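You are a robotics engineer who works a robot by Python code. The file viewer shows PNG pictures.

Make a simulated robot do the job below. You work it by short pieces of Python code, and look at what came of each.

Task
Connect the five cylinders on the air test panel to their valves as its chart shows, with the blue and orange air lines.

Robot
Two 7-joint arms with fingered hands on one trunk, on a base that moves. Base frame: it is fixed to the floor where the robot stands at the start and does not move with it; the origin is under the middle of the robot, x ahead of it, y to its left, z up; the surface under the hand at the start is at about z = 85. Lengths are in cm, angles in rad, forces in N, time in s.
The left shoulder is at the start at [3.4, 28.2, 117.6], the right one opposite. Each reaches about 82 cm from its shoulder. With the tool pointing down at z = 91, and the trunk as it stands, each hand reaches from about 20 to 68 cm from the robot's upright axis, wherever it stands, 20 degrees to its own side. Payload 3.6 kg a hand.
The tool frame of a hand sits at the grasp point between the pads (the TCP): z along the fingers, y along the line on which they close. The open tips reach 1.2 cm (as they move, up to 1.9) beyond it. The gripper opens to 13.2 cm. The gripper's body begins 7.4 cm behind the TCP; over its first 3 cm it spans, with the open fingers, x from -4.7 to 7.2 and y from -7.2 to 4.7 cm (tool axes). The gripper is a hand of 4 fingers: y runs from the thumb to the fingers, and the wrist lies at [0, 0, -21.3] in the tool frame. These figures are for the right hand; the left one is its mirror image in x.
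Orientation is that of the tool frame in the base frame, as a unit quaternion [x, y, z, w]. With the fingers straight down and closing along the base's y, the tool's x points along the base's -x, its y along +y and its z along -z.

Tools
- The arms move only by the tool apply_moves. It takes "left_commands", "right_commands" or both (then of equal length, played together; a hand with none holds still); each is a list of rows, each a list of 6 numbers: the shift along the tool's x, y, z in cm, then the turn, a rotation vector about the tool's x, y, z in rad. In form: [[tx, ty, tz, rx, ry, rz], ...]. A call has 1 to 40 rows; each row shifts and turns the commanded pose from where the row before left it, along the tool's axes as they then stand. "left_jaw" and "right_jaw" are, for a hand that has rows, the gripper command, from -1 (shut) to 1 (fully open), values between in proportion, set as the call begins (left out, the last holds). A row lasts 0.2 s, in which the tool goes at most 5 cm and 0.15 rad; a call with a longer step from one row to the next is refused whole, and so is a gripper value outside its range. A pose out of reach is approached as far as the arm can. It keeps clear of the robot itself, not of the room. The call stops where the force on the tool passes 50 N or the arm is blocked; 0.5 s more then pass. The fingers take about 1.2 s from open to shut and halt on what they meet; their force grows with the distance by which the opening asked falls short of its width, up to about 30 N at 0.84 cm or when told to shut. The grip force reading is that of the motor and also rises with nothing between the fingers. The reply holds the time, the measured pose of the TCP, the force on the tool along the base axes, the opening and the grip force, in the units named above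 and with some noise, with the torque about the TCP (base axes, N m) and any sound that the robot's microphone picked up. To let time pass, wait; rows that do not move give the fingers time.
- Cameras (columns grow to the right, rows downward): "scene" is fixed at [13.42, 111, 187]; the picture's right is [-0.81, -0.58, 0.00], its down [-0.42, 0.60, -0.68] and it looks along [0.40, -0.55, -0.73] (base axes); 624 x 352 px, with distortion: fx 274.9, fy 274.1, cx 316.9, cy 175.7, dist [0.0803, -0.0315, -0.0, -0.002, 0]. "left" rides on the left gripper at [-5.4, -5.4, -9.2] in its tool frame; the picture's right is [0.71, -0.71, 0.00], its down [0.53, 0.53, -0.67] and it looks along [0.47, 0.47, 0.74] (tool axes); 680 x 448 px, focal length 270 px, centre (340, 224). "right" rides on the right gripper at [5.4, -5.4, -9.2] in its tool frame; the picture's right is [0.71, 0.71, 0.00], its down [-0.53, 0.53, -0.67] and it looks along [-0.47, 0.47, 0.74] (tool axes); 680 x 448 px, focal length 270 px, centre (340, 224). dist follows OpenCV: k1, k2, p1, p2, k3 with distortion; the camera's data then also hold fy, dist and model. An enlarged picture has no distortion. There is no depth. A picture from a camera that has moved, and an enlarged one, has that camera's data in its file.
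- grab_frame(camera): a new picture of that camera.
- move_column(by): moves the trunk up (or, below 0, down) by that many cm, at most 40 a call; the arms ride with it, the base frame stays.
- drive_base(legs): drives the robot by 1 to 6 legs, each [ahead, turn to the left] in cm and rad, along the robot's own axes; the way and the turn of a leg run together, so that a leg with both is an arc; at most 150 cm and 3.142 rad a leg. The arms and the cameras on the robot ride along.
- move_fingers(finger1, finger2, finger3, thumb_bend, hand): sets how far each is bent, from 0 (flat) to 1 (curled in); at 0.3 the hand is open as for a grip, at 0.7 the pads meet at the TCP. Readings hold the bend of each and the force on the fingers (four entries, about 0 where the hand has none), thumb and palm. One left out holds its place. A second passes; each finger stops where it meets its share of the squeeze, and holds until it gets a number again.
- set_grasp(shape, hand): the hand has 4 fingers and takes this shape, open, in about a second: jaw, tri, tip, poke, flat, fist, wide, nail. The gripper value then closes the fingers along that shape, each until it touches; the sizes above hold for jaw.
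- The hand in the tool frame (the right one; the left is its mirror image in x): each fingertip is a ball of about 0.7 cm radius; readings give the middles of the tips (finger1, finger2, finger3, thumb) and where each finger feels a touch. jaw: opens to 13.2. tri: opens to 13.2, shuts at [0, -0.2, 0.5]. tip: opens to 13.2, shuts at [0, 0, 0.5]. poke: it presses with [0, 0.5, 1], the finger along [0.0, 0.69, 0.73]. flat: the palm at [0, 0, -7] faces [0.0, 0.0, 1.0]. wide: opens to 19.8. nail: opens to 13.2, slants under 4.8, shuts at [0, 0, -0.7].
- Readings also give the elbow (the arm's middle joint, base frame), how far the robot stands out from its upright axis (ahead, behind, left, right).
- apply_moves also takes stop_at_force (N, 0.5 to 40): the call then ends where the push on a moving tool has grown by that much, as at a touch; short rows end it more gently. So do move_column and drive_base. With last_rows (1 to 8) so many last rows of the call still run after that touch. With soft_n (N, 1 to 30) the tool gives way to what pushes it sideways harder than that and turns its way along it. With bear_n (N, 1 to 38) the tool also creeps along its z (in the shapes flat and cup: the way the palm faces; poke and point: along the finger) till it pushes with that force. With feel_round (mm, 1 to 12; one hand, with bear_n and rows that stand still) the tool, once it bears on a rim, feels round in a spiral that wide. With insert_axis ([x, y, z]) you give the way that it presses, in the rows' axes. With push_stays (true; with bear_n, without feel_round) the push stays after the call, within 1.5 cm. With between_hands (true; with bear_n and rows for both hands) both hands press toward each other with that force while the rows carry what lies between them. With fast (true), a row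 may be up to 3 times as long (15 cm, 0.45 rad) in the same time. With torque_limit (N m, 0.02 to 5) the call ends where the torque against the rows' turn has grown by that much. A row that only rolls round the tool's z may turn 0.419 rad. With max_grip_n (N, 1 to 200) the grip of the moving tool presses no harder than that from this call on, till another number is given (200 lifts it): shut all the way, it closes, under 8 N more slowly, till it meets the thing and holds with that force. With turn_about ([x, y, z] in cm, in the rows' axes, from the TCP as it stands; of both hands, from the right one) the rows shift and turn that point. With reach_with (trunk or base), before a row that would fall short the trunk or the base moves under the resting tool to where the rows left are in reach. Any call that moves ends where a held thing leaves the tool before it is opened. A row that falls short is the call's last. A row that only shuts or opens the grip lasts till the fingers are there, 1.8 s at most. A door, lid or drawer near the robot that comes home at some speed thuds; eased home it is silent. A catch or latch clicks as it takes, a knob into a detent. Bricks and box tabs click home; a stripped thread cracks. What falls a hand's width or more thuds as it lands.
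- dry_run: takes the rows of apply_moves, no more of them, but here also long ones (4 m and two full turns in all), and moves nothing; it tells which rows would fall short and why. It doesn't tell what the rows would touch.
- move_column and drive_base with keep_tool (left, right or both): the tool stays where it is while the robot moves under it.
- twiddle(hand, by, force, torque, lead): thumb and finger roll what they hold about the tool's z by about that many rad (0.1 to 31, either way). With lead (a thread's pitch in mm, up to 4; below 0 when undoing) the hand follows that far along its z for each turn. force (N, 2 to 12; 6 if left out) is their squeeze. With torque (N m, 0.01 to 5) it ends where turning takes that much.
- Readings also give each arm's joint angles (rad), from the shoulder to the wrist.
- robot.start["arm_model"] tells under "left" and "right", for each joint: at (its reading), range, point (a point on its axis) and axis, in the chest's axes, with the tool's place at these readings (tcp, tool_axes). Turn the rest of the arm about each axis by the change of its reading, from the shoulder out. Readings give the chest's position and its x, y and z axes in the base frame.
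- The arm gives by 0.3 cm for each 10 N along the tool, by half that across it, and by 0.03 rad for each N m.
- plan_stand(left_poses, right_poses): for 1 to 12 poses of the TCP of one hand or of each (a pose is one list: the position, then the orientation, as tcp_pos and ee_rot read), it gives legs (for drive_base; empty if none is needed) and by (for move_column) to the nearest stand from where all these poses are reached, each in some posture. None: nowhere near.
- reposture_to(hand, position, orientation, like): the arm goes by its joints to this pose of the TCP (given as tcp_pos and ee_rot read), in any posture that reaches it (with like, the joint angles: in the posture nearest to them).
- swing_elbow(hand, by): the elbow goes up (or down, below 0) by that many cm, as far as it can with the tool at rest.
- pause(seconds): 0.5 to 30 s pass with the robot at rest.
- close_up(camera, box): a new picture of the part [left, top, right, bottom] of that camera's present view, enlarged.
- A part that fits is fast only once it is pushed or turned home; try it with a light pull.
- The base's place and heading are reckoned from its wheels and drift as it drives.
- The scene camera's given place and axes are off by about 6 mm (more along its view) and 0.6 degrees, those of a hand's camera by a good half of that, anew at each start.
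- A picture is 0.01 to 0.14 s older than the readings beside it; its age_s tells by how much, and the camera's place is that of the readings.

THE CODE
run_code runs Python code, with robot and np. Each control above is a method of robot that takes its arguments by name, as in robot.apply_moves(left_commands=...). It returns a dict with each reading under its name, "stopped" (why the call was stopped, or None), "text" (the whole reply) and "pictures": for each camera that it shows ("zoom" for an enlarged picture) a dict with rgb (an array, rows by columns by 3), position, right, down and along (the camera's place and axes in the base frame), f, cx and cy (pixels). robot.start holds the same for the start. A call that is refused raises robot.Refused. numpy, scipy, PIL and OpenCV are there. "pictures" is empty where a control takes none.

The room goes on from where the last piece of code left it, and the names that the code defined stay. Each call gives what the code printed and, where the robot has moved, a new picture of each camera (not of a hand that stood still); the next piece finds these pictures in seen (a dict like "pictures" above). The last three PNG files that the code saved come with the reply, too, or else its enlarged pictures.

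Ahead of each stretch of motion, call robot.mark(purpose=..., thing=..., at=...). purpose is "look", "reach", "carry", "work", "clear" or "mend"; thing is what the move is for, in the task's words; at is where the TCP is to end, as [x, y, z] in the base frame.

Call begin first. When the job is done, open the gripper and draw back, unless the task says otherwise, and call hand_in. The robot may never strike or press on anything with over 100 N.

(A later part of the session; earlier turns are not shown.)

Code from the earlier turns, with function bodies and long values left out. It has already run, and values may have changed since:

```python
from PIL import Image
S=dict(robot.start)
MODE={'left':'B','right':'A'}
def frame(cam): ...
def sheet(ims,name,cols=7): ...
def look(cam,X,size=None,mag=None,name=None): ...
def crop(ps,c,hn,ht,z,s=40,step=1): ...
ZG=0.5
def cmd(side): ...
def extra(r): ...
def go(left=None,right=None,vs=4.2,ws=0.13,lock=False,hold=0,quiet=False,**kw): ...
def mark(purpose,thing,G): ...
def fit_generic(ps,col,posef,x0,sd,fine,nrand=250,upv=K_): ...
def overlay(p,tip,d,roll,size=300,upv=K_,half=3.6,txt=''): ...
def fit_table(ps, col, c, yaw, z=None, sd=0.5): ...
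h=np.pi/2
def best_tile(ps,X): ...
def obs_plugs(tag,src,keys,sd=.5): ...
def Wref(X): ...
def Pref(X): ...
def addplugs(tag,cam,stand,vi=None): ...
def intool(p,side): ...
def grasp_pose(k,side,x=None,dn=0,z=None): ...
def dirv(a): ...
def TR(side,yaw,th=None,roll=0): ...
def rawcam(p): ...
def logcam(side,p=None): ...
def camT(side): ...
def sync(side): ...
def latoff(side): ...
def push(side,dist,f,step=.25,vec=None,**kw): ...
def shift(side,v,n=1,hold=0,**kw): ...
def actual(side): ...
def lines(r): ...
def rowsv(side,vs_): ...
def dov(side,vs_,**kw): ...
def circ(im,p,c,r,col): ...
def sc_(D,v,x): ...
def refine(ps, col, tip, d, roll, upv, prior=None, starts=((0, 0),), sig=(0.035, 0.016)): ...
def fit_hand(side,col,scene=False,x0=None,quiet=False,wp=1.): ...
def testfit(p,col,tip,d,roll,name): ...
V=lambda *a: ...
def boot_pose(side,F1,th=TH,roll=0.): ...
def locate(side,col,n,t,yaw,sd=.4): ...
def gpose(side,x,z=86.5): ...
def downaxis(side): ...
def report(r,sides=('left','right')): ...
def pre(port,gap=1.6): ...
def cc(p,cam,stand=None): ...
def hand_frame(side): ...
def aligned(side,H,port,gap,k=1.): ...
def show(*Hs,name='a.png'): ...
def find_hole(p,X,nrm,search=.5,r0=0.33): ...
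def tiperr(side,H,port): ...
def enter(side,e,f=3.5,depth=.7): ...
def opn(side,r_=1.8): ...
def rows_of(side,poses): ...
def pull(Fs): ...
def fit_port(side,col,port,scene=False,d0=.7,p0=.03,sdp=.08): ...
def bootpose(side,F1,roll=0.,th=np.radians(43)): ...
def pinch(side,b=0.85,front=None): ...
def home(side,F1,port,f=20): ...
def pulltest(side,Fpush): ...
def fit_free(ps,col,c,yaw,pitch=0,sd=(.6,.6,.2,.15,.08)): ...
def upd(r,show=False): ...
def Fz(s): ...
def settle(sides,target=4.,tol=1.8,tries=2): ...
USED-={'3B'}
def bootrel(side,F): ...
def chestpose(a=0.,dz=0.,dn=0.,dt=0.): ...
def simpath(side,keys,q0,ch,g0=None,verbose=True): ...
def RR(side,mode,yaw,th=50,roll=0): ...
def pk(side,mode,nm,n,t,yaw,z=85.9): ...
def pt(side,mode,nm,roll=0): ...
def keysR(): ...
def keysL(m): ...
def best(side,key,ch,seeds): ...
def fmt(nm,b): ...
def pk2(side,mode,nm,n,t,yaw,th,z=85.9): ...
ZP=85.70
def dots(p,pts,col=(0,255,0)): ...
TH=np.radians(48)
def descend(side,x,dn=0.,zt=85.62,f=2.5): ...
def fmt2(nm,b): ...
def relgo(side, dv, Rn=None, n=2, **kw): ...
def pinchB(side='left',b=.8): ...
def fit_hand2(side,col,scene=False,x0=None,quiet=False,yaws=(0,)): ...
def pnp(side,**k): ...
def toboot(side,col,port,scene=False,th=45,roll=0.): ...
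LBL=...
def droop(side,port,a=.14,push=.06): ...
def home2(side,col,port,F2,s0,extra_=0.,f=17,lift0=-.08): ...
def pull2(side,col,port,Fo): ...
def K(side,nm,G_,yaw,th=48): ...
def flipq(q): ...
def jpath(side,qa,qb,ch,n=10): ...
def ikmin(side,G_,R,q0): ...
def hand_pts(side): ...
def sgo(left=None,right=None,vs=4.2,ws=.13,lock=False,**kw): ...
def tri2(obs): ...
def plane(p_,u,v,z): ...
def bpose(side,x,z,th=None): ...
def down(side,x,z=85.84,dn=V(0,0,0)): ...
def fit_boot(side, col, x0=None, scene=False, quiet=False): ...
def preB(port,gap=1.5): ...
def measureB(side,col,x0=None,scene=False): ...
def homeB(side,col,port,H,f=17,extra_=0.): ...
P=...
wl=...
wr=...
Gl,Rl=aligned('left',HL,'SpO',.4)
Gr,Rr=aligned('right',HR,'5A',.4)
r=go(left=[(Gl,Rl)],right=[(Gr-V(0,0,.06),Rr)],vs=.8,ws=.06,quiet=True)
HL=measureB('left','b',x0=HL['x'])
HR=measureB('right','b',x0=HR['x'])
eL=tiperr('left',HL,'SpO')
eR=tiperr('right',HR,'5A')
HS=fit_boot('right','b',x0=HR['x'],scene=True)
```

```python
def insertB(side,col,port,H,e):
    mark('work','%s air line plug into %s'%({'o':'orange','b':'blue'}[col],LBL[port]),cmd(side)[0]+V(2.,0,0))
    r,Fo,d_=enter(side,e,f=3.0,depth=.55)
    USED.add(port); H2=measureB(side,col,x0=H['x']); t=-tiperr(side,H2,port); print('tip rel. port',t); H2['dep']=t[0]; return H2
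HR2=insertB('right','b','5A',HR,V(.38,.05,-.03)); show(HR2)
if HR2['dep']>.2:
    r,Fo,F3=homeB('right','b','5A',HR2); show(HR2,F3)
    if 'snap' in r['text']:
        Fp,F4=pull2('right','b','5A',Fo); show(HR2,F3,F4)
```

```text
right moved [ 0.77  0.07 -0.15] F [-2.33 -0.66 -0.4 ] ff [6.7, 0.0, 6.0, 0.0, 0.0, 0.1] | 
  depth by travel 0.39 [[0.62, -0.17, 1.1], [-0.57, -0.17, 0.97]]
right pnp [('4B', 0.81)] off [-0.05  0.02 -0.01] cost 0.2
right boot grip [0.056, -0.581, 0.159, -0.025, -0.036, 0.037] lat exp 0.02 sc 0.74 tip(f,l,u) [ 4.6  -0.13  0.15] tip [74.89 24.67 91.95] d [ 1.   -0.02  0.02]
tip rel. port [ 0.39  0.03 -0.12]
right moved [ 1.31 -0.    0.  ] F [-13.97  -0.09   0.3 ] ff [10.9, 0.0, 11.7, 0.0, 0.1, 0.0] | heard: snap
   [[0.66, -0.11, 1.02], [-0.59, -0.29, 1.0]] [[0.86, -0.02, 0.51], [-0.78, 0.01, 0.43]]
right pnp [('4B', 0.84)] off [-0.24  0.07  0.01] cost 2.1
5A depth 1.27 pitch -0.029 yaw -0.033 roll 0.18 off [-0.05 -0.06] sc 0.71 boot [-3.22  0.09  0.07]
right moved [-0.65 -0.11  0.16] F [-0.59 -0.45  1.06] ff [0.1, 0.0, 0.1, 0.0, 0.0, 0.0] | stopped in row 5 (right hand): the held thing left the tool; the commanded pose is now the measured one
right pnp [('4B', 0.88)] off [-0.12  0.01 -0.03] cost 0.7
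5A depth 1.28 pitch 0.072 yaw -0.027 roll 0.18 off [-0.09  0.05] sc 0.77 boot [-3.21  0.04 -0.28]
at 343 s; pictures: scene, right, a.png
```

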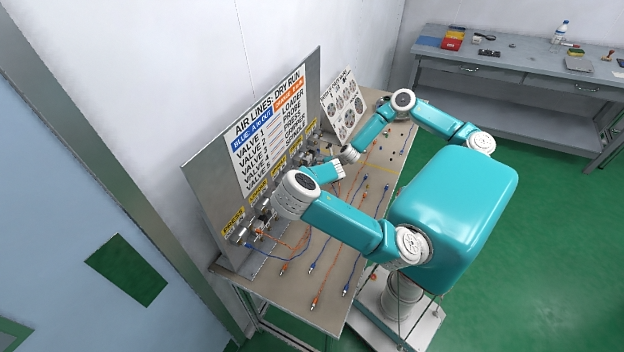

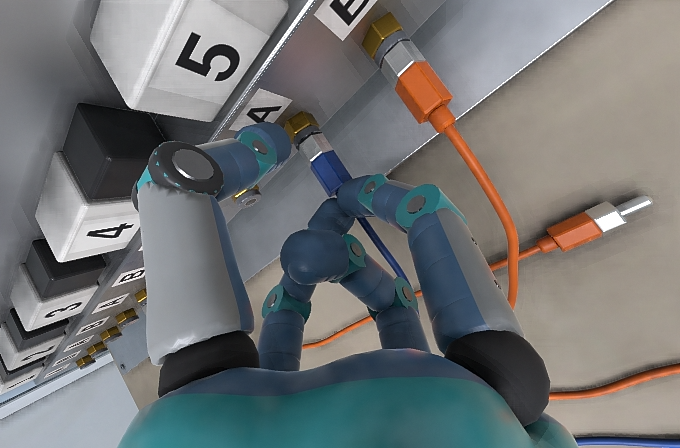

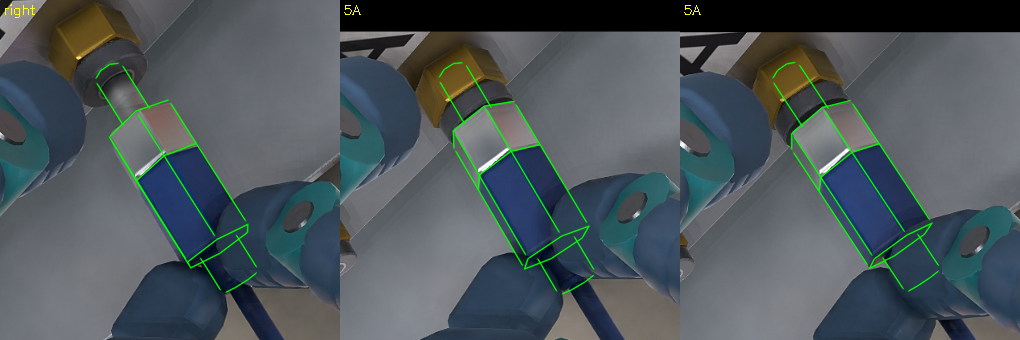

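```python
HL=measureB('left','b',x0=HL['x']); eL=tiperr('left',HL,'SpO'); print(eL,S.get('left_touch'))
HL2=insertB('left','b','SpO',HL,eL); show(HL,HL2)
if HL2['dep']>.2:
    r,Fo,F3=homeB('left','b','SpO',HL2); show(HL2,F3)
    if 'snap' in r['text']:
        Fp,F4=pull2('left','b','SpO',Fo); show(HL2,F3,F4)
```

```text
left pnp [('SpO', 0.85)] off [-0.17 -0.09 -0.03] cost 1.5
left boot grip [0.103, -0.348, 0.123, 0.102, -0.001, -0.022] lat exp -0.01 sc 0.92 tip(f,l,u) [ 4.67 -0.03  0.22] tip [ 74.09  47.42 104.64] d [1.   0.   0.01]
[ 0.4  -0.01 -0.05] [[-0.61, -0.12, 0.96], None, [0.63, -0.23, 0.97], None]
left moved [ 0.69 -0.02 -0.16] F [-0.3   0.05 -0.3 ] ff [7.9, 0.1, 7.0, 0.1, 0.0, 0.0] | stopped in row 6 (left hand): the force on the tool changed by as much as was asked; the commanded pose now lies on the row's line, as far along as th
  depth by travel 0.28 [[-0.6, -0.28, 1.11], [0.63, -0.06, 1.0]]
left pnp: no holes
left boot grip [0.067, -0.31, 0.14, 0.101, 0.007, -0.025] lat exp 0.02 sc 0.85 tip(f,l,u) [4.62 0.01 0.33] tip [ 74.91  47.52 104.62] d [1.   0.01 0.03]
tip rel. port [0.42 0.11 0.04]
left moved [1.19 0.14 0.12] F [-11.81   0.18  -0.9 ] ff [12.9, 0.1, 11.6, 0.0, 0.0, 0.0] | heard: snap
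   [[-0.69, -0.17, 0.99], [0.52, -0.16, 1.07]] [[-0.84, 0.01, 0.37], [0.7, 0.0, 0.54]]
left pnp: no holes
SpO depth 1.51 pitch 0.032 yaw 0.021 roll -0.02 off [0.15 0.01] sc 0.83 boot [-2.99  0.05 -0.14]
left moved [-0.47 -0.16  0.04] F [ 0.78 -0.41  1.72] ff [5.4, 0.0, 5.8, 0.0, 0.0, 0.0] | 
left pnp: no holes
SpO depth 1.38 pitch 0.088 yaw 0.015 roll 0.11 off [0.01 0.08] sc 0.87 boot [-3.11 -0.06 -0.31]
at 348 s; pictures: scene, left, a.png
```

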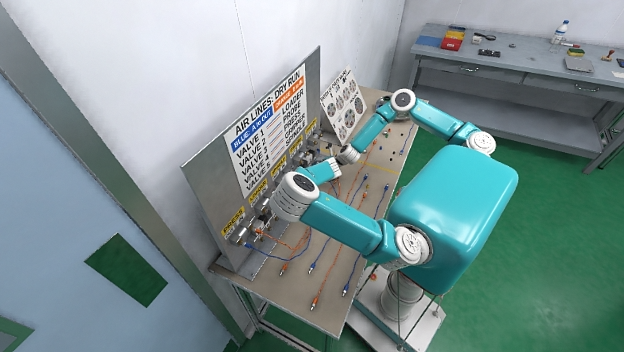

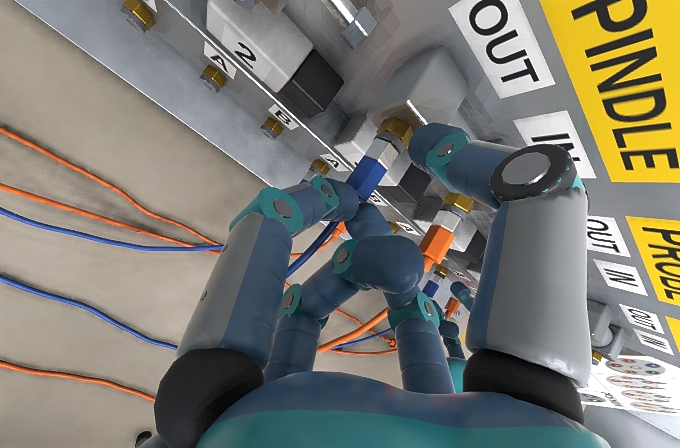

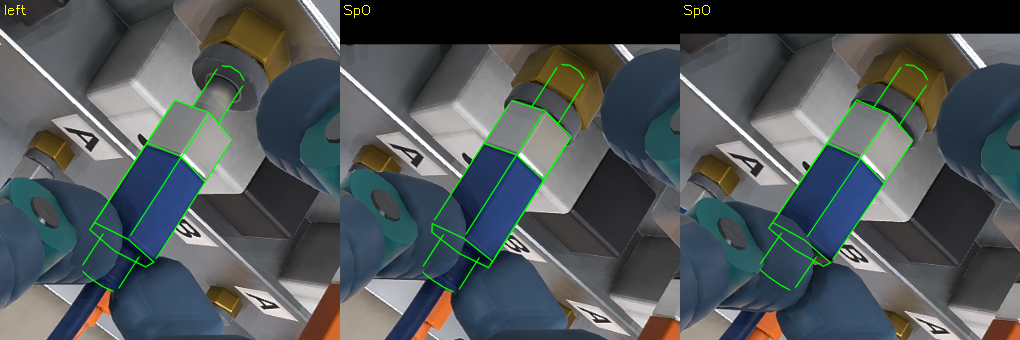

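```python
mark('clear','blue air line of valve 5',cmd('right')[0]+V(-2,0,3))
r=opn('right',1.45); r=opn('left',1.45)
pr=cc(frame('right'),'right'); pl=cc(frame('left'),'left'); print(pr['position'],pl['position'])
pr2=look('right',V(63.5,19,86.5),mag=2.2)
sheet([crop([pr2],(63.5,19),7,7,85.7,s=40,step=1),crop([pr2],(63.5,19),7,7,88,s=40,step=1)],'a.png',2)
ps=look('scene',V(60,30,88),mag=5); Image.fromarray(ps['rgb']).save('b.png')
```

```text
[ 69.08  19.31 103.6 ] [ 68.49  53.01 115.4 ]
at 350 s; pictures: scene, a.png, b.png
```

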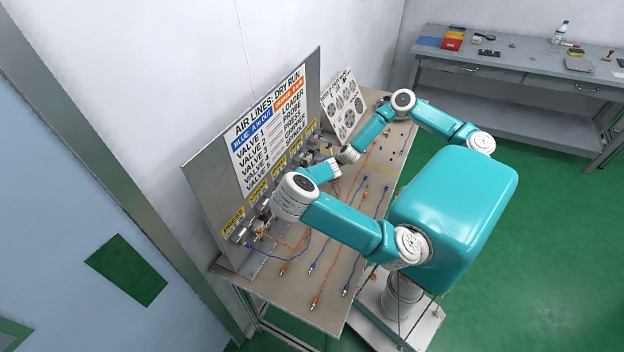

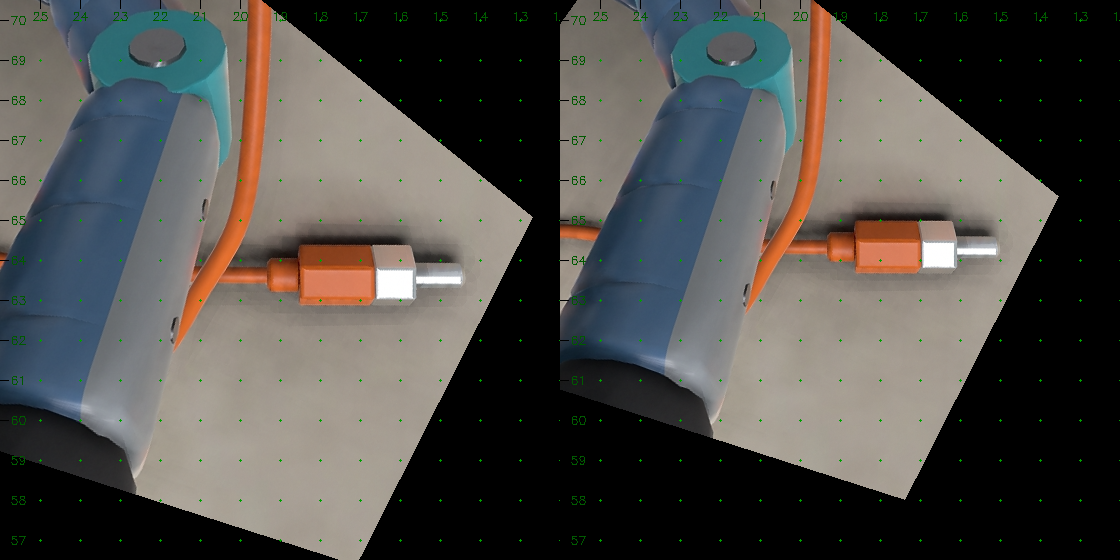

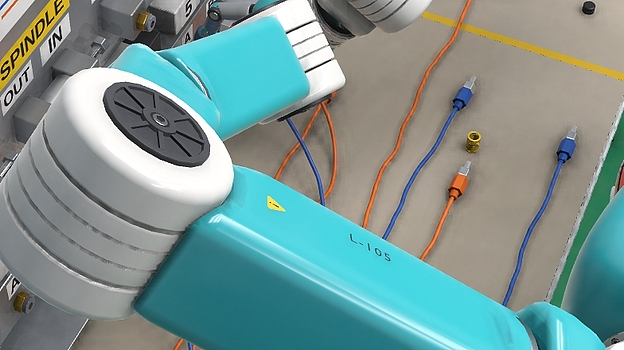

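```python
sync('left'); sync('right'); gl=cmd('left')[0]; gr=cmd('right')[0]
xr=np.array([63.63,16.7,-h]); Gr,Rr=bpose('right',xr,87.6)
wl=[(gl+V(-2.2,0,3.2),None),(V(64,52,111),TR('left',.3,np.radians(42))),(V(62,58,110),TR('left',.8,np.radians(42))),(V(62,60,109),TR('left',1.0,np.radians(42)))]
wr=[(gr+V(-2.2,0,3.2),None),(V(65,20,98),TR('right',-.5)),(V(63.7,15.8,93),TR('right',-1.4)),(Gr+V(0,-2,0),Rr)]
mark('reach','orange air line for valve 4 (right plug)',bpose('right',xr,85.88)[0])
r=sgo(wl,wr,vs=3.5,lock=True)
if r:
    xr,sc,im=locate('right','o',*xr,sd=.3); Image.fromarray(im).save('a.png')
```

```text
>> left joints allow a turn about the tool's z of: [2.443, -3.491] | right joints allow a turn about the tool's z of: [3.665, -2.269]
left G [ 62.11  60.17 108.83] err [ 0.11  0.17 -0.17] rot [-0.0, -0.004, 0.001] F [0.05 0.3  0.4 ] q [2.274, 1.035, -2.051, 2.25, 1.689, -1.646, -0.454] ff [0.1, 0.0, 0.0, 0.0, 0.0, 0.0] bend [0.65, 1.0, 0.65, 0.5]
right G [63.55 17.11 87.69] err [-0.08  0.08  0.09] rot [-0.007, -0.003, -0.001] F [-0.48  0.17  0.2 ] q [1.616, -0.005, -1.862, 0.911, 1.384, -1.756, -0.613] ff [0.0, 0.1, 0.0, 0.1, 0.0, 0.0] bend [0.65, 1.0, 0.65, 0.5]
right plug [63.65 16.87 -1.58] sc 1.07
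at 354 s; pictures: scene, right, left, a.png
```

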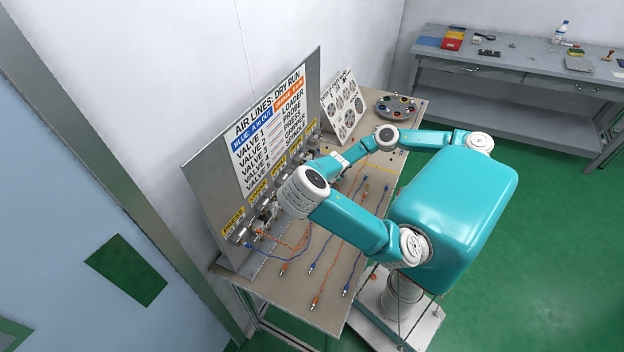

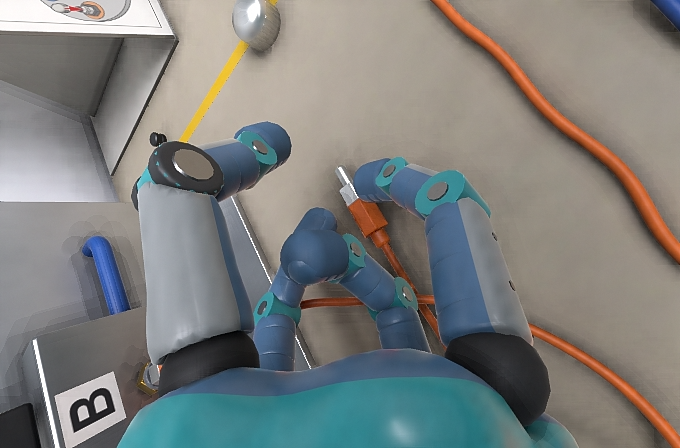

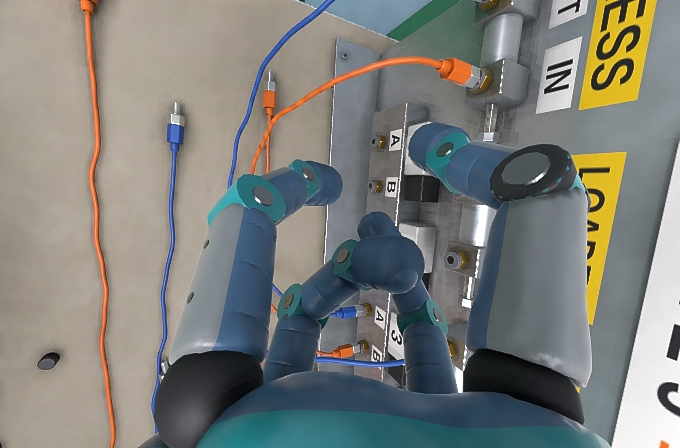

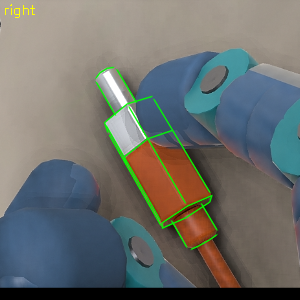

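```python
def prepinch(side,col,x):
    p=look(side,V(x[0],x[1],ZP),7); x2,sc,pose=fit_table([p],col,x[:2],x[2],sd=.2); g=actual(side)[0]; d=dirv(x2[2]); e=bpose(side,x2,g[2])[0]-g
    print(side,'plug',x2,'sc %.2f'%sc,'boot-G: fwd %.2f left %.2f'%(e@d,e@dirv(x2[2]+h)),'z %.2f'%g[2],S[side+'_finger forces']); return x2,overlay(p,*pose,size=340,txt=side)
g=actual('right')[0]; T=bpose('right',xr,85.88)[0]; e=T-g
r,F,mv=dov('right',[V(e[0],.3,-.9),V(0,.9,-.35),V(0,e[1]-1.2,-.15),V(0,0,e[2]+1.4),V(0,0,0),V(0,0,0)]); print(r.get('right_touch'))
xr,im=prepinch('right','o',xr); Image.fromarray(im).save('a.png')
```

```text
right moved [ 0.34  2.22 -1.81] F [ 0.46 -0.57  1.41] ff [0.1, 0.1, 0.0, 0.1, 0.0, 0.0] | 
None
right plug [63.74 17.   -1.58] sc 1.07 boot-G: fwd -0.02 left -0.09 z 85.85 [0.1, 0.1, 0.0, 0.1, 0.0, 0.0]
at 356 s; pictures: scene, right, a.png
```

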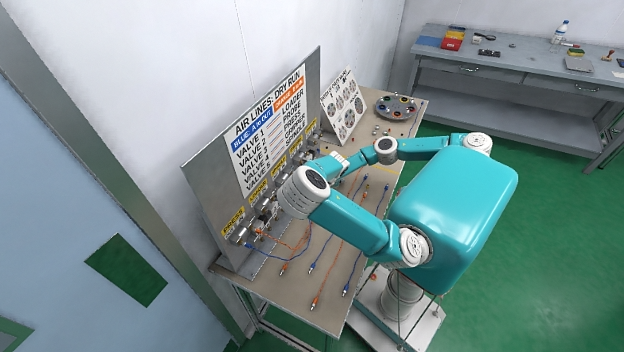

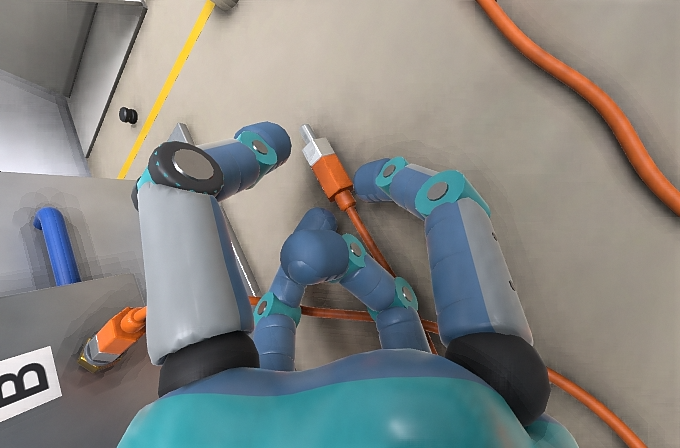

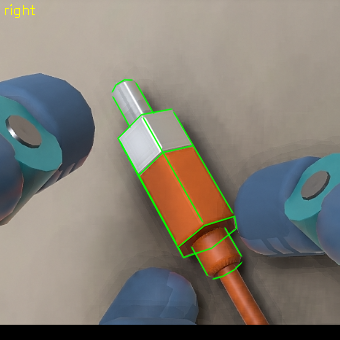

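```python
def grab(side,col,lift=V(0,0,2.)):
    P=pinch(side,.735); H=fit_boot(side,col)
    ft=S[side+'_fingertips']
    if P['f']>4 and abs(ft[0][0]+ft[2][0])<.7 and H['x'][1]>-.45:
        r,F,mv=dov(side,[V(0,0,.2),V(0,0,.4),(lift-V(0,0,.6))/2,(lift-V(0,0,.6))/2])
        if not r['stopped']:
            P=pinch(side,.78); sync(side); H2=fit_boot(side,col,x0=H['x']); H2['im']=H['im']+H2['im']; H2['ok']=P['f']>4.5; return H2
    print('CHECK GRIP'); H['ok']=False; return H
mark('carry','orange air line for valve 4 (draw it out from under the loops)',V(63,-9,101))
HR=grab('right','o',V(0,-1.5,1.5)); show(HR)
```

```text
right pinch tips [[0.83, 0.1, 0.65], [-0.86, -0.04, 0.55]] ff [7.3, 0.1, 6.4, 0.0, 0.0, 0.1] touch [[0.56, -0.15, 0.91], [-0.67, -0.08, 1.05]] F [-0.54 -0.22  2.  ] 
right boot grip [-0.015, -0.257, 0.046, 0.01, -0.015, -0.017] lat exp 0.04 sc 0.82 tip(f,l,u) [ 4.58 -0.08 -0.05] tip [63.7  14.57 85.78] d [-0.01 -1.    0.05]
right moved [ 0.04 -1.71  1.42] F [ 0.14 -0.43  0.2 ] ff [6.4, 0.1, 6.3, 0.1, 0.1, 0.1] | 
right pinch tips [[0.86, 0.04, 0.52], [-0.88, 0.03, 0.45]] ff [7.0, 0.1, 6.9, 0.0, 0.0, 0.0] touch [[0.57, -0.24, 1.01], [-0.43, -0.18, 0.96]] F [-1.26 -0.31 -0.9 ] 
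right boot grip [0.073, -0.341, 0.079, -0.032, -0.008, -0.004] lat exp -0.03 sc 0.76 tip(f,l,u) [ 4.66 -0.04  0.02] tip [63.7  12.93 87.42] d [-0.01 -1.    0.08]
at 359 s; pictures: scene, right, a.png
```

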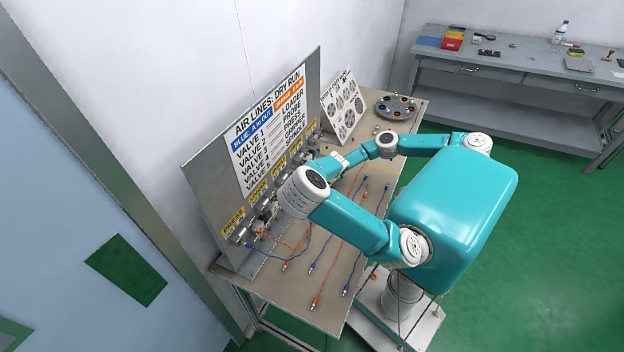

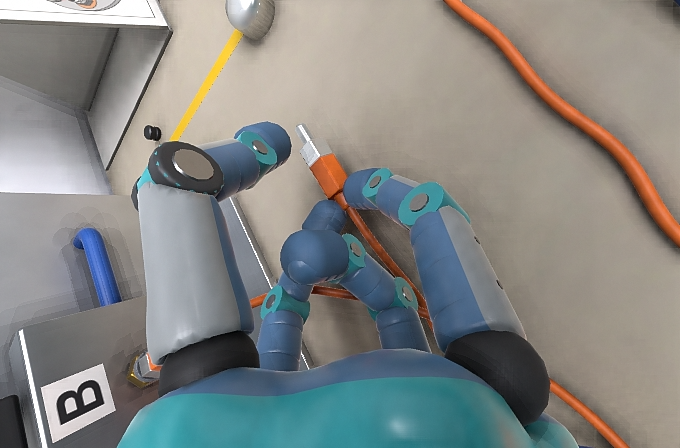

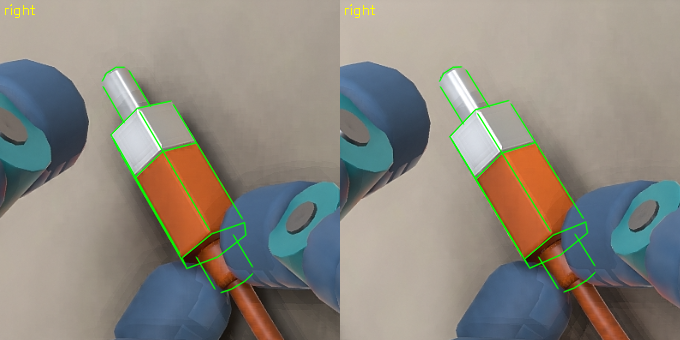

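```python
sync('left'); sync('right')
wr=[(V(63.6,11,90.5),None),(V(63,3,96.5),TR('right',-h,np.radians(51))),(V(62.3,-4,100.5),TR('right',-1.5,np.radians(53))),(V(62,-8.5,103),TR('right',-1.4,np.radians(54)))]
wl=[(V(62,59.5,109),None),(V(62,57,109.5),None),(V(62,46,110),TR('left',1.2,np.radians(44))),(V(63,36,104),TR('left',1.4,np.radians(45)))]
r=sgo(wl,wr,vs=3.0,lock=True)
if r:
    print(S.get('right_touch')); pl=look('left',V(63.7,38,85.7),20); Image.fromarray(pl['rgb']).save('a.png')
    Image.fromarray(crop([pl],(63,38),8,12,85.6,s=30,step=2)).save('b.png')
```

```text
>> left joints allow a turn about the tool's z of: [2.618, -0.175] | right joints allow a turn about the tool's z of: [4.014, -2.094]
left G [ 62.88  35.98 103.88] err [-0.12 -0.02 -0.12] rot [0.005, 0.009, 0.002] F [-0.54 -0.22  0.2 ] q [2.03, 0.145, -1.927, 1.075, 2.021, -1.911, -0.37] ff [0.1, 0.0, 0.0, 0.1, 0.0, 0.0] bend [0.65, 1.0, 0.65, 0.5]
right G [ 61.83  -8.44 102.98] err [-0.17  0.06 -0.02] rot [-0.002, 0.001, -0.005] F [-0.9   0.04  0.1 ] q [1.81, 0.833, -1.894, 1.628, 1.147, -1.677, -0.869] ff [6.7, 0.0, 6.7, 0.0, 0.0, 0.0] bend [0.69, 1.0, 0.69, 0.5]
[[0.62, -0.2, 1.01], None, [-0.7, -0.21, 0.98], None]
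at 362 s; pictures: scene, right, left, a.png, b.png
```

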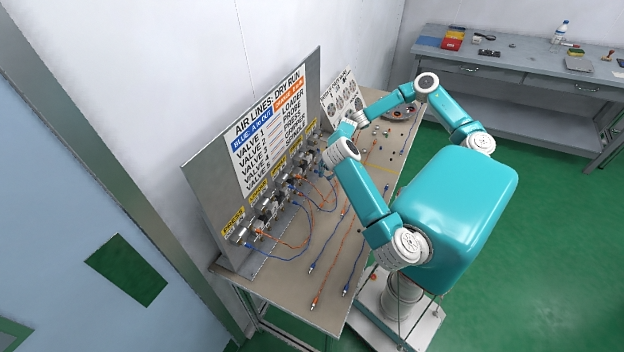

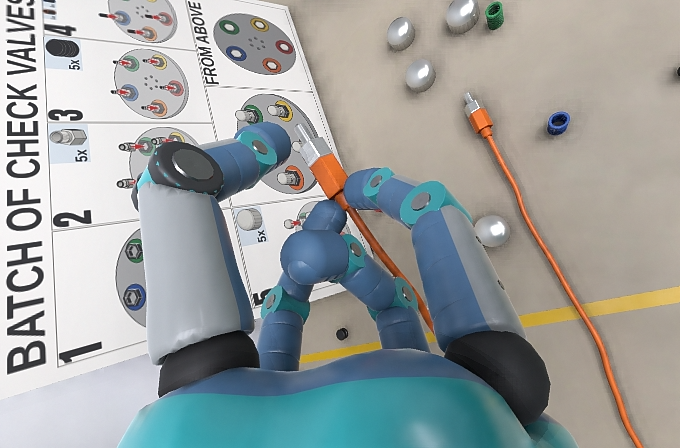

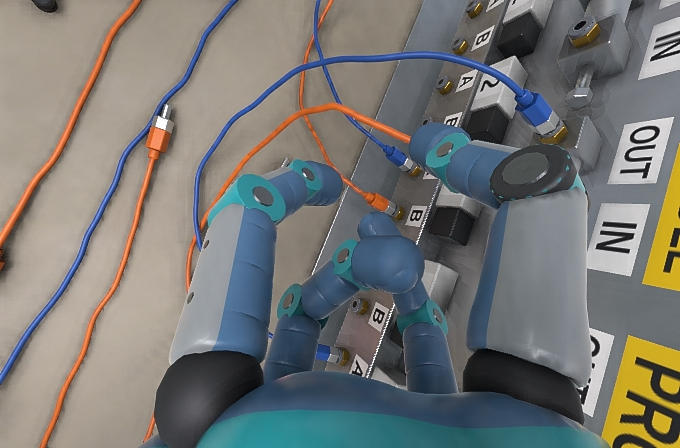

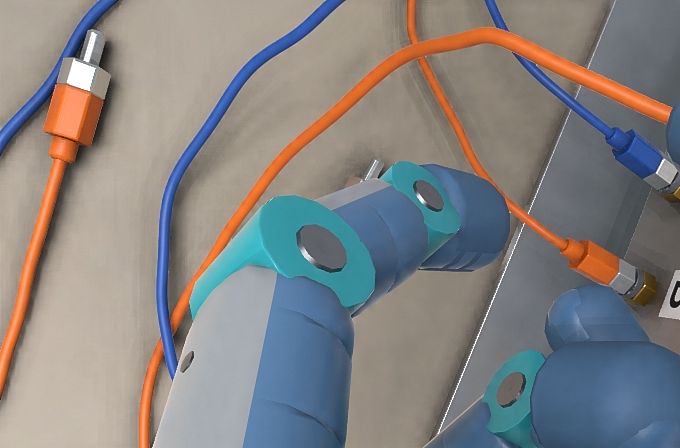

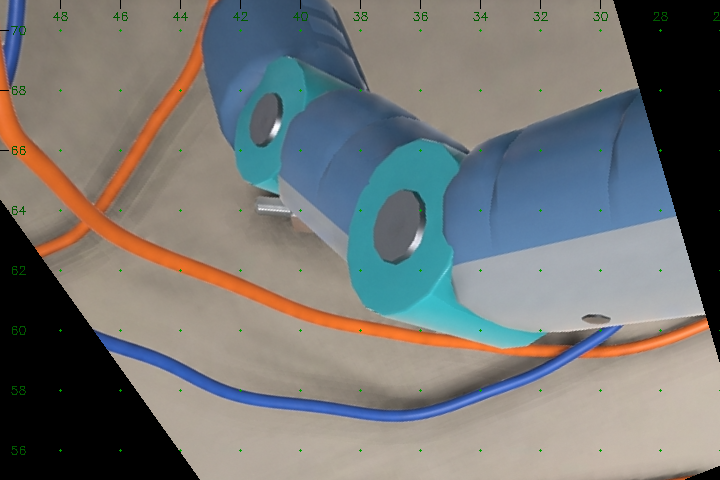

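```python
import inspect
names=['mark','upd','cmd','sync','actual','go','sgo','plan','dry','dov','TR','dirv','bend_r','fingers','pinch','opn','report','locate','bpose','down','prepinch','grab','fit_boot','measureB','preB','aligned','tiperr','enter','insertB','homeB','pull2','fit_port','look','crop','sheet','show','tri2','plane','chestpose','simpath','best']
names=['mark','upd','cmd','sync','actual','go','sgo','plan','dry','dov','TR','dirv','bend_r','fingers','pinch','opn','report','locate','bpose','down','prepinch']
print(actual('left')[0],actual('right')[0],S['left_fingertips'],S['right_finger forces'],S.get('left_joints') or [k for k in S])
x,sc,im=locate('left','o',64.0,39.1,h,sd=.5)
pl=frame('left'); ps=frame('scene')
Image.fromarray(pl['rgb']).save('a.png'); Image.fromarray(im).save('b.png')
z=look('scene',V(62,30,90),mag=2.2); Image.fromarray(z['rgb']).save('c.png')
```

```text
[ 63.04  35.95 104.06] [ 61.86  -8.4  102.99] [[-1.52, 0.0, 0.48], [-0.02, -1.59, -3.92], [1.52, 0.01, 0.47], [-0.01, -3.99, 0.55]] [6.7, 0.0, 6.7, 0.0, 0.0, 0.0] ['stopped', 'text', 'clock', 'left_tcp_pos', 'left_ee_rot', 'left_contact_force', 'left_wrist_torque', 'left_grip_width', 'left_grip_force', 'left_shape', 'left_bend', 'left_finger forces', 'left_fingertips', 'left_joint angles', 'left_elbow', 'right_tcp_pos', 'right_ee_rot', 'right_contact_force', 'right_wrist_torque', 'right_grip_width', 'right_grip_force', 'right_shape', 'right_bend', 'right_finger forces', 'right_fingertips', 'right_joint angles', 'right_elbow', 'trunk travel left (down, up)', 'robot x, y, heading', 'stands out', 'chest position', 'chest axes', 'pictures', 'arm_model', "left joints allow a turn about the tool's z of", "right joints allow a turn about the tool's z of", 'stopped in row 4 (right hand)', 'stopped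 in row 4 (left hand)', 'stopped in row 3 (right hand)', 'heard', 'stopped in row 5 (left hand)', 'stopped in row 6 (left hand)', 'stopped in row 6 (right hand)', 'stopped in row 7 (left hand)', 'stopped in row 10 (left hand)', 'stopped in row 2 (right hand)', 'stopped in row 7 (right hand)', 'right hand out of reach, approached as far as the arm can', 'stopped in row 1 (right hand)', 'stopped in row 5 (right hand)', 'right_touch']
left plug [63.85 39.11  1.35] sc 0.41
at 362 s; pictures: a.png, b.png, c.png
```

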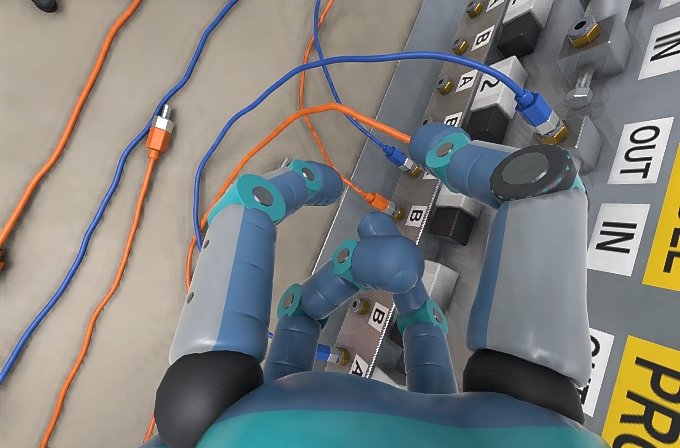

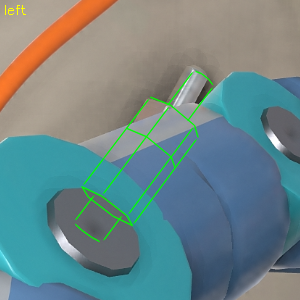

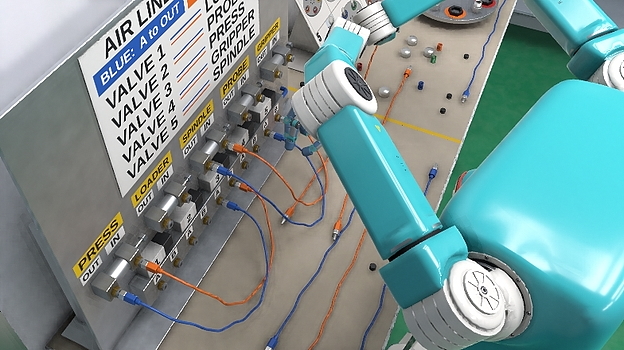

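```python
zs=look('scene',V(64,39,ZP),mag=6)
x,sc,pose=fit_table([zs],'o',(64,39.1),1.45,sd=.4); print(x,sc)
im=overlay(zs,*pose,size=340,txt='scene')
Image.fromarray(zs['rgb']).resize((1248,704)).save('a.png'); Image.fromarray(im).save('b.png')
z2=look('scene',V(62,35,88),mag=4)
Image.fromarray(crop([z2],(62,35),13,15,85.3,s=30,step=2)).save('c.png')
print(S['left_joint angles'],S['left_elbow'])
```

```text
[63.71 38.99  1.49] 0.8974262375074087
[2.03, 0.145, -1.927, 1.075, 2.021, -1.911, -0.37] [44.48, 55.02, 128.94]
at 362 s; pictures: a.png, b.png, c.png
```

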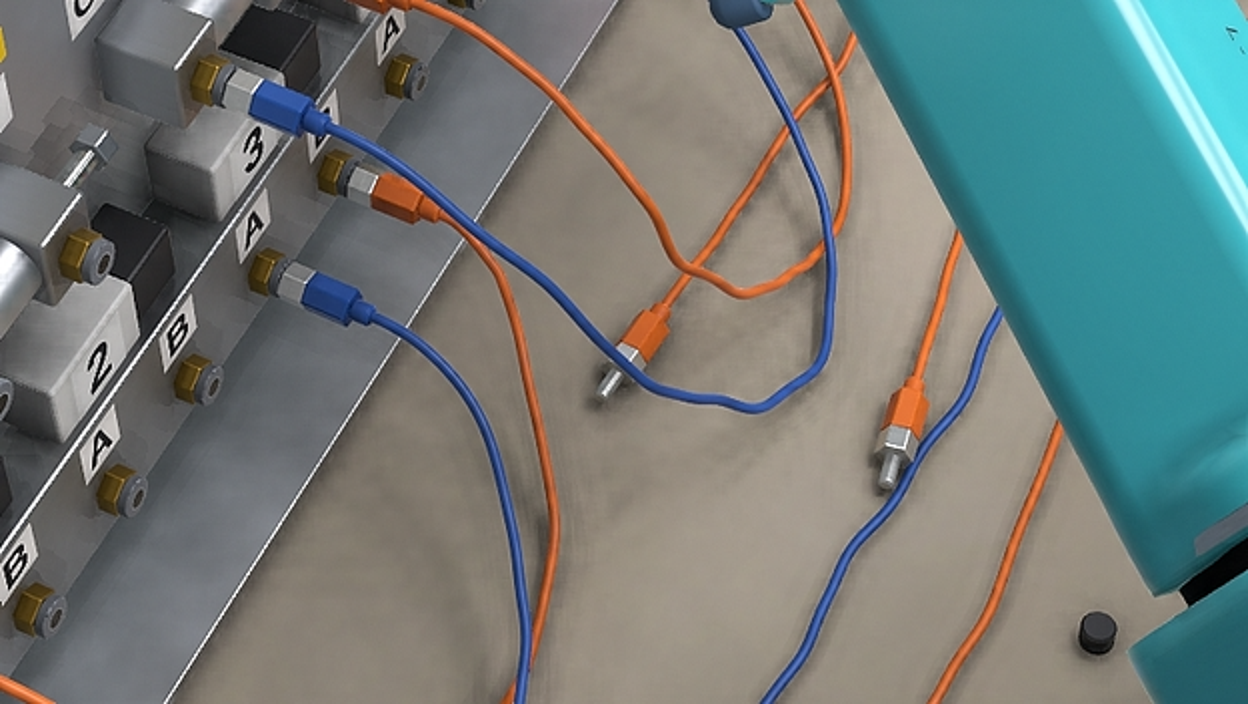

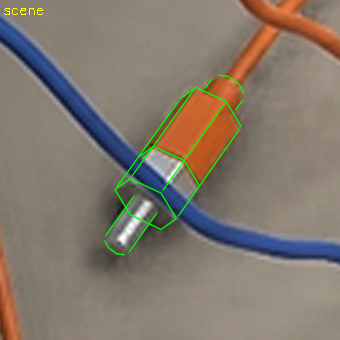

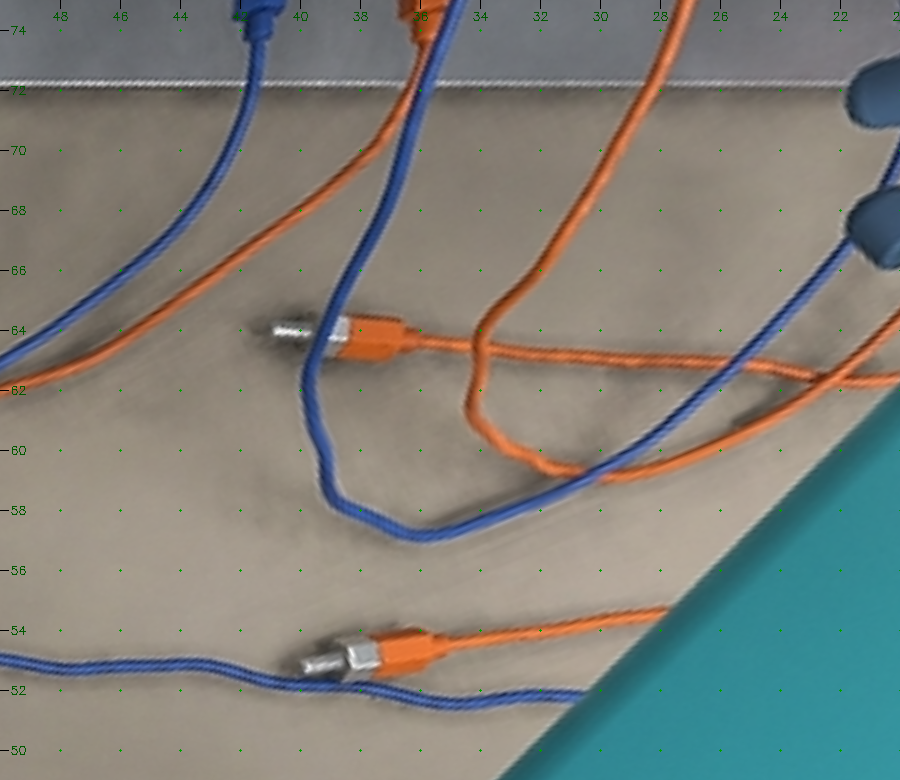

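```python
xL=np.array([63.75,39.0,1.49])
ch=chestpose()
print(TH)
for th in (45,48):
    th_=np.radians(th) if TH<2 else th
    keys=[('pre',)+bpose('left',xL,86.9,th_),('up',V(63.7,35.5,89),TR('left',1.4,th_)),('m',V(65,32,92),TR('left',.7,th_)),('4B',preB('4B'),TR('left',0))]
    simpath('left',keys,S['left_joint angles'],ch)
print(HR['x'],HR['d'],HR['tip'])
```

```text
0.8377580409572782
  pre   err 0.0 worst 0.2 mg 0.02 j6 [1.48, -0.0, -1.6, 0.78, 1.4, -1.98, -0.31] elb [ 54.  47. 112.]
  up    err 0.0 worst 0.0 mg 0.03 j6 [1.54, -0.0, -1.63, 0.83, 1.43, -1.98, -0.35] elb [ 54.  47. 114.]
  m     err 0.0 worst 0.0 mg 0.26 j6 [1.72, 0.12, -1.75, 1.32, 1.3, -1.75, -0.62] elb [ 55.  48. 120.]
  4B    err 0.0 worst 0.0 mg 0.45 j6 [1.59, 0.36, -1.67, 1.69, 0.76, -1.55, -1.05] elb [ 59.  56. 118.]
  pre   err 0.7 worst 0.7 mg 0.02 j6 [1.48, -0.06, -1.64, 0.68, 1.4, -1.99, -0.36] elb [ 52.  46. 111.]
  up    err 0.5 worst 0.5 mg 0.02 j6 [1.55, -0.05, -1.67, 0.75, 1.44, -1.99, -0.39] elb [ 53.  46. 113.]
  m     err 0.0 worst 0.0 mg 0.23 j6 [1.72, 0.09, -1.77, 1.3, 1.28, -1.78, -0.61] elb [ 55.  47. 119.]
  4B    err 0.0 worst 0.0 mg 0.45 j6 [1.59, 0.36, -1.67, 1.69, 0.76, -1.55, -1.05] elb [ 59.  56. 118.]
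[ 0.07 -0.34  0.08 -0.03 -0.01 -0.  ] [ 1.   -0.01  0.08] [ 4.66 -0.04  0.02]
at 362 s; pictures: none, as the robot has not moved
```

```python
THL=np.radians(43.5)
G,R=bpose('left',xL,86.9,THL); R=TR('left',1.44,THL)
mark('reach','orange air line for valve 4, left plug',G-V(0,0,1.04))
r=sgo(left=[(V(63.5,35.8,94),R),(G,R)],vs=3.2,ws=.1)
if r:
    report(r); print(S['left_joint angles'])
    xL2,sc,im=locate('left','o',xL[0],xL[1],xL[2],sd=.3)
    Image.fromarray(im).save('b.png')
    z=look('scene',V(64,37,88),mag=5); Image.fromarray(z['rgb']).save('c.png')
```

```text
>> left joints allow a turn about the tool's z of: [2.618, -0.175]
left G [63.49 36.63 86.78] err [-0.07 -0.04 -0.12] rot [0.003, -0.002, -0.002] F [ 0.3  -0.65 -0.1 ] q [1.667, -0.026, -2.025, 0.857, 1.854, -1.724, -0.314] ff [0.0, 0.0, 0.0, 0.0, 0.1, 0.0] bend [0.65, 1.0, 0.65, 0.5]
left [63.54 36.77 86.87] F [ 0.3  -0.65 -0.1 ] [0.0, 0.0, 0.0, 0.0, 0.1, 0.0] [[-1.52, 0.0, 0.48], [-0.02, -1.59, -3.92], [1.52, 0.01, 0.47], [-0.01, -3.99, 0.55]] None
right [ 61.91  -8.39 102.98] F [ 0.59 -0.09 -0.3 ] [6.7, 0.0, 6.7, 0.1, 0.0, 0.0] [[0.86, 0.04, 0.52], [-0.03, -1.69, -3.84], [-0.88, 0.03, 0.45], [-0.01, -3.95, 0.46]] [[0.66, -0.23, 1.0], None, [-0.58, -0.2, 0.99], None]
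[1.667, -0.026, -2.025, 0.857, 1.854, -1.724, -0.314]
left plug [63.85 39.12  1.49] sc 0.93
at 364 s; pictures: scene, left, b.png, c.png
```

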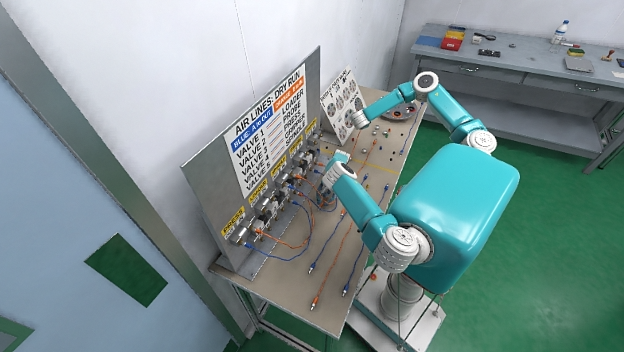

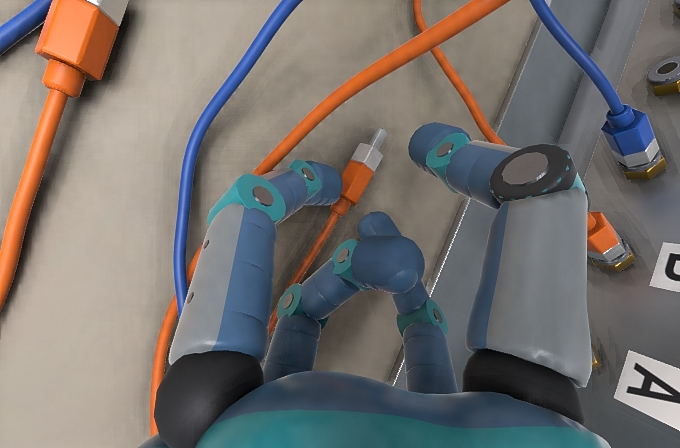

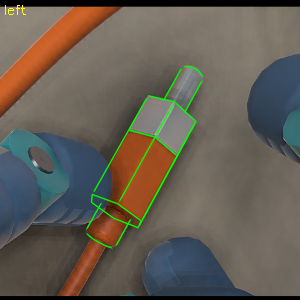

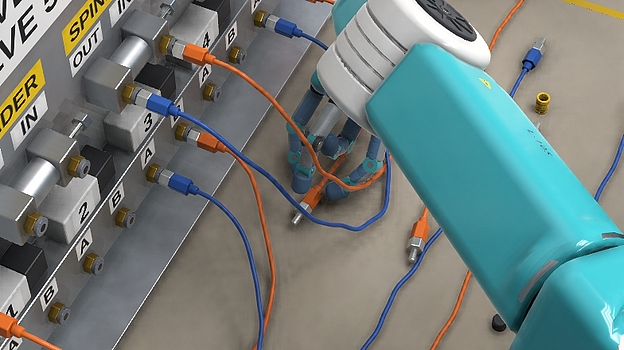

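```python
r,F=down('left',xL2,85.86)
xL3,im=prepinch('left','o',xL2); Image.fromarray(im).save('b.png')
```

```text
left moved [ 0.05 -0.09 -1.07] F [ 0.32 -0.02  1.47] ff [0.1, 0.0, 2.3, 0.1, 0.0, 0.0] | 
  at [63.59 36.69 85.81] target [63.67 36.8  85.86] [[1.43, 0.36, 1.27]]
left plug [63.73 39.    1.49] sc 0.91 boot-G: fwd -0.01 left 0.05 z 85.81 [0.1, 0.0, 2.3, 0.1, 0.0, 0.0]
at 365 s; pictures: scene, left, b.png
```

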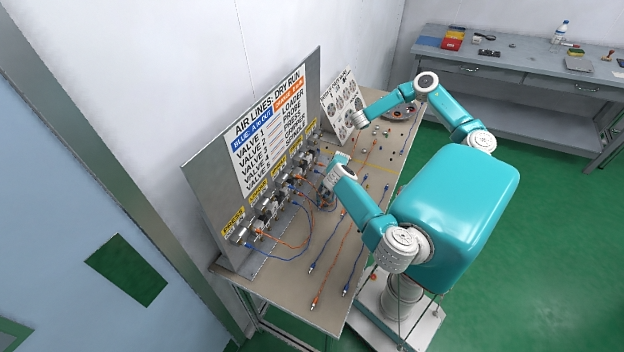

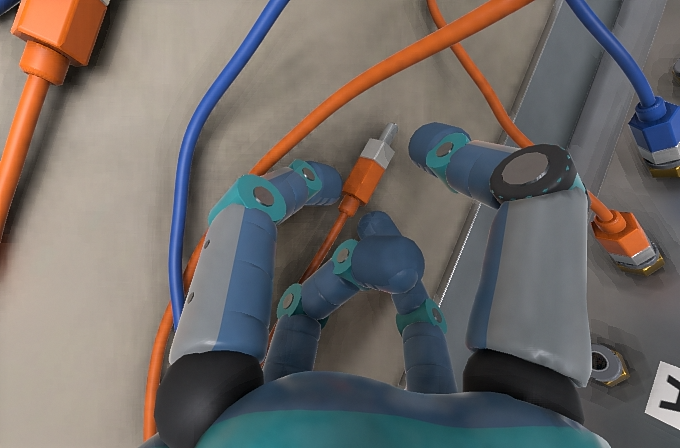

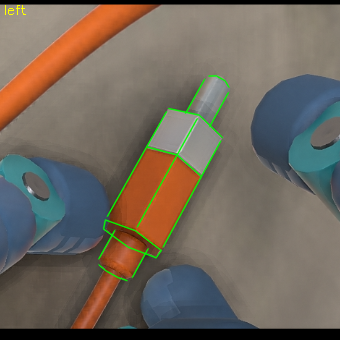

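```python
r,F,mv=dov('left',[V(0,0,.1),V(0,0,0)])
if max(r['left_finger forces'][0],r['left_finger forces'][2])<.5:
    mark('carry','orange air line for valve 4, left plug',cmd('left')[0]+V(0,-.8,2))
    HL=grab('left','o',V(0,-.8,2.)); show(HL); print(HL['ok'])
```

```text
left moved [0.08 0.08 0.21] F [ 1.5   0.58 -0.8 ] ff [0.0, 0.0, 0.0, 0.1, 0.1, 0.0] | 
Traceback (most recent call last):
  File "code225", line 4, in <module>
    HL=grab('left','o',V(0,-.8,2.)); show(HL); print(HL['ok'])
  File "code216", line 2, in grab
    P=pinch(side,.735); H=fit_boot(side,col)
  File "code75", line 7, in pinch
    (a,c),fr,_=names(side); kw={a:b,c:b}
               ~~~~~^^^^^^
TypeError: 'list' object is not callable
at 366 s; pictures: scene
```

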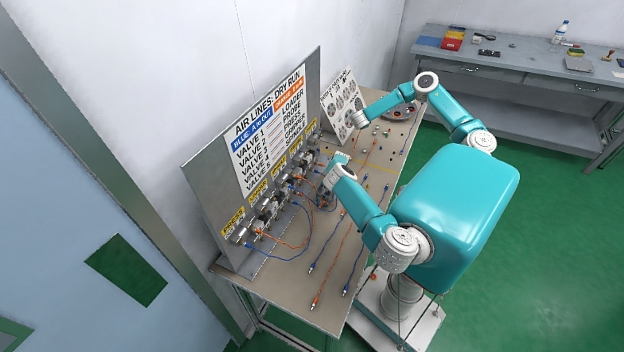

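```python
def names(side): return (('finger1','finger3'),'thumb_bend','finger2')
print(ZG,MODE)
print(np.mean([actual('left')[0] for i in range(6)],0),cmd('left')[0])
xL3,im=prepinch('left','o',xL3); Image.fromarray(im).save('b.png')
```

```text
0.5 {'left': 'A', 'right': 'A'}
[63.66 36.77 86.02] [63.69 36.7  85.99]
left plug [63.86 39.09  1.49] sc 0.88 boot-G: fwd -0.00 left -0.02 z 86.02 [0.0, 0.0, 0.0, 0.1, 0.1, 0.0]
at 366 s; pictures: b.png
```

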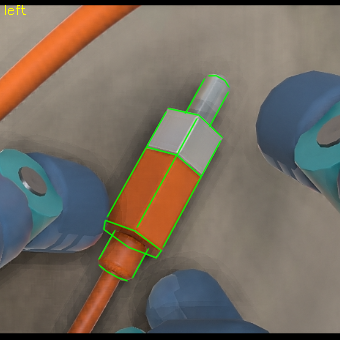

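```python
mark('carry','orange air line for valve 4, left plug',cmd('left')[0]+V(0,-.8,2))
HL=grab('left','o',V(0,-.8,2.)); show(HL); print(HL['ok'])
```

```text
left pinch tips [[-0.73, 0.02, 0.59], [0.88, 0.0, 0.59]] ff [7.7, 0.0, 7.5, 0.0, 0.0, 0.0] touch [[-0.69, -0.25, 1.12], [0.61, -0.22, 0.94]] F [-0.36 -0.35  2.3 ] 
left boot grip [-0.116, -0.184, 0.095, 0.098, -0.003, -0.058] lat exp -0.02 sc 0.81 tip(f,l,u) [ 4.46 -0.07  0.25] tip [64.35 41.13 85.89] d [0.13 0.99 0.02]
left moved [-0.11 -0.6   1.84] F [ 0.6 -0.7 -0.2] ff [7.2, 0.0, 7.2, 0.0, 0.1, 0.0] | 
left pinch tips [[-0.91, 0.04, 0.45], [0.79, -0.08, 0.44]] ff [6.8, 0.0, 6.9, 0.0, 0.2, 0.0] touch [[-0.68, -0.13, 1.11], [0.63, -0.21, 0.95]] F [-0.07  0.21  0.2 ] 
left boot grip [0.094, -0.343, 0.131, 0.103, 0.002, 0.032] lat exp 0.04 sc 0.72 tip(f,l,u) [4.65 0.04 0.26] tip [64.23 40.55 87.8 ] d [0.13 0.99 0.05]
True
at 370 s; pictures: scene, left, a.png
```

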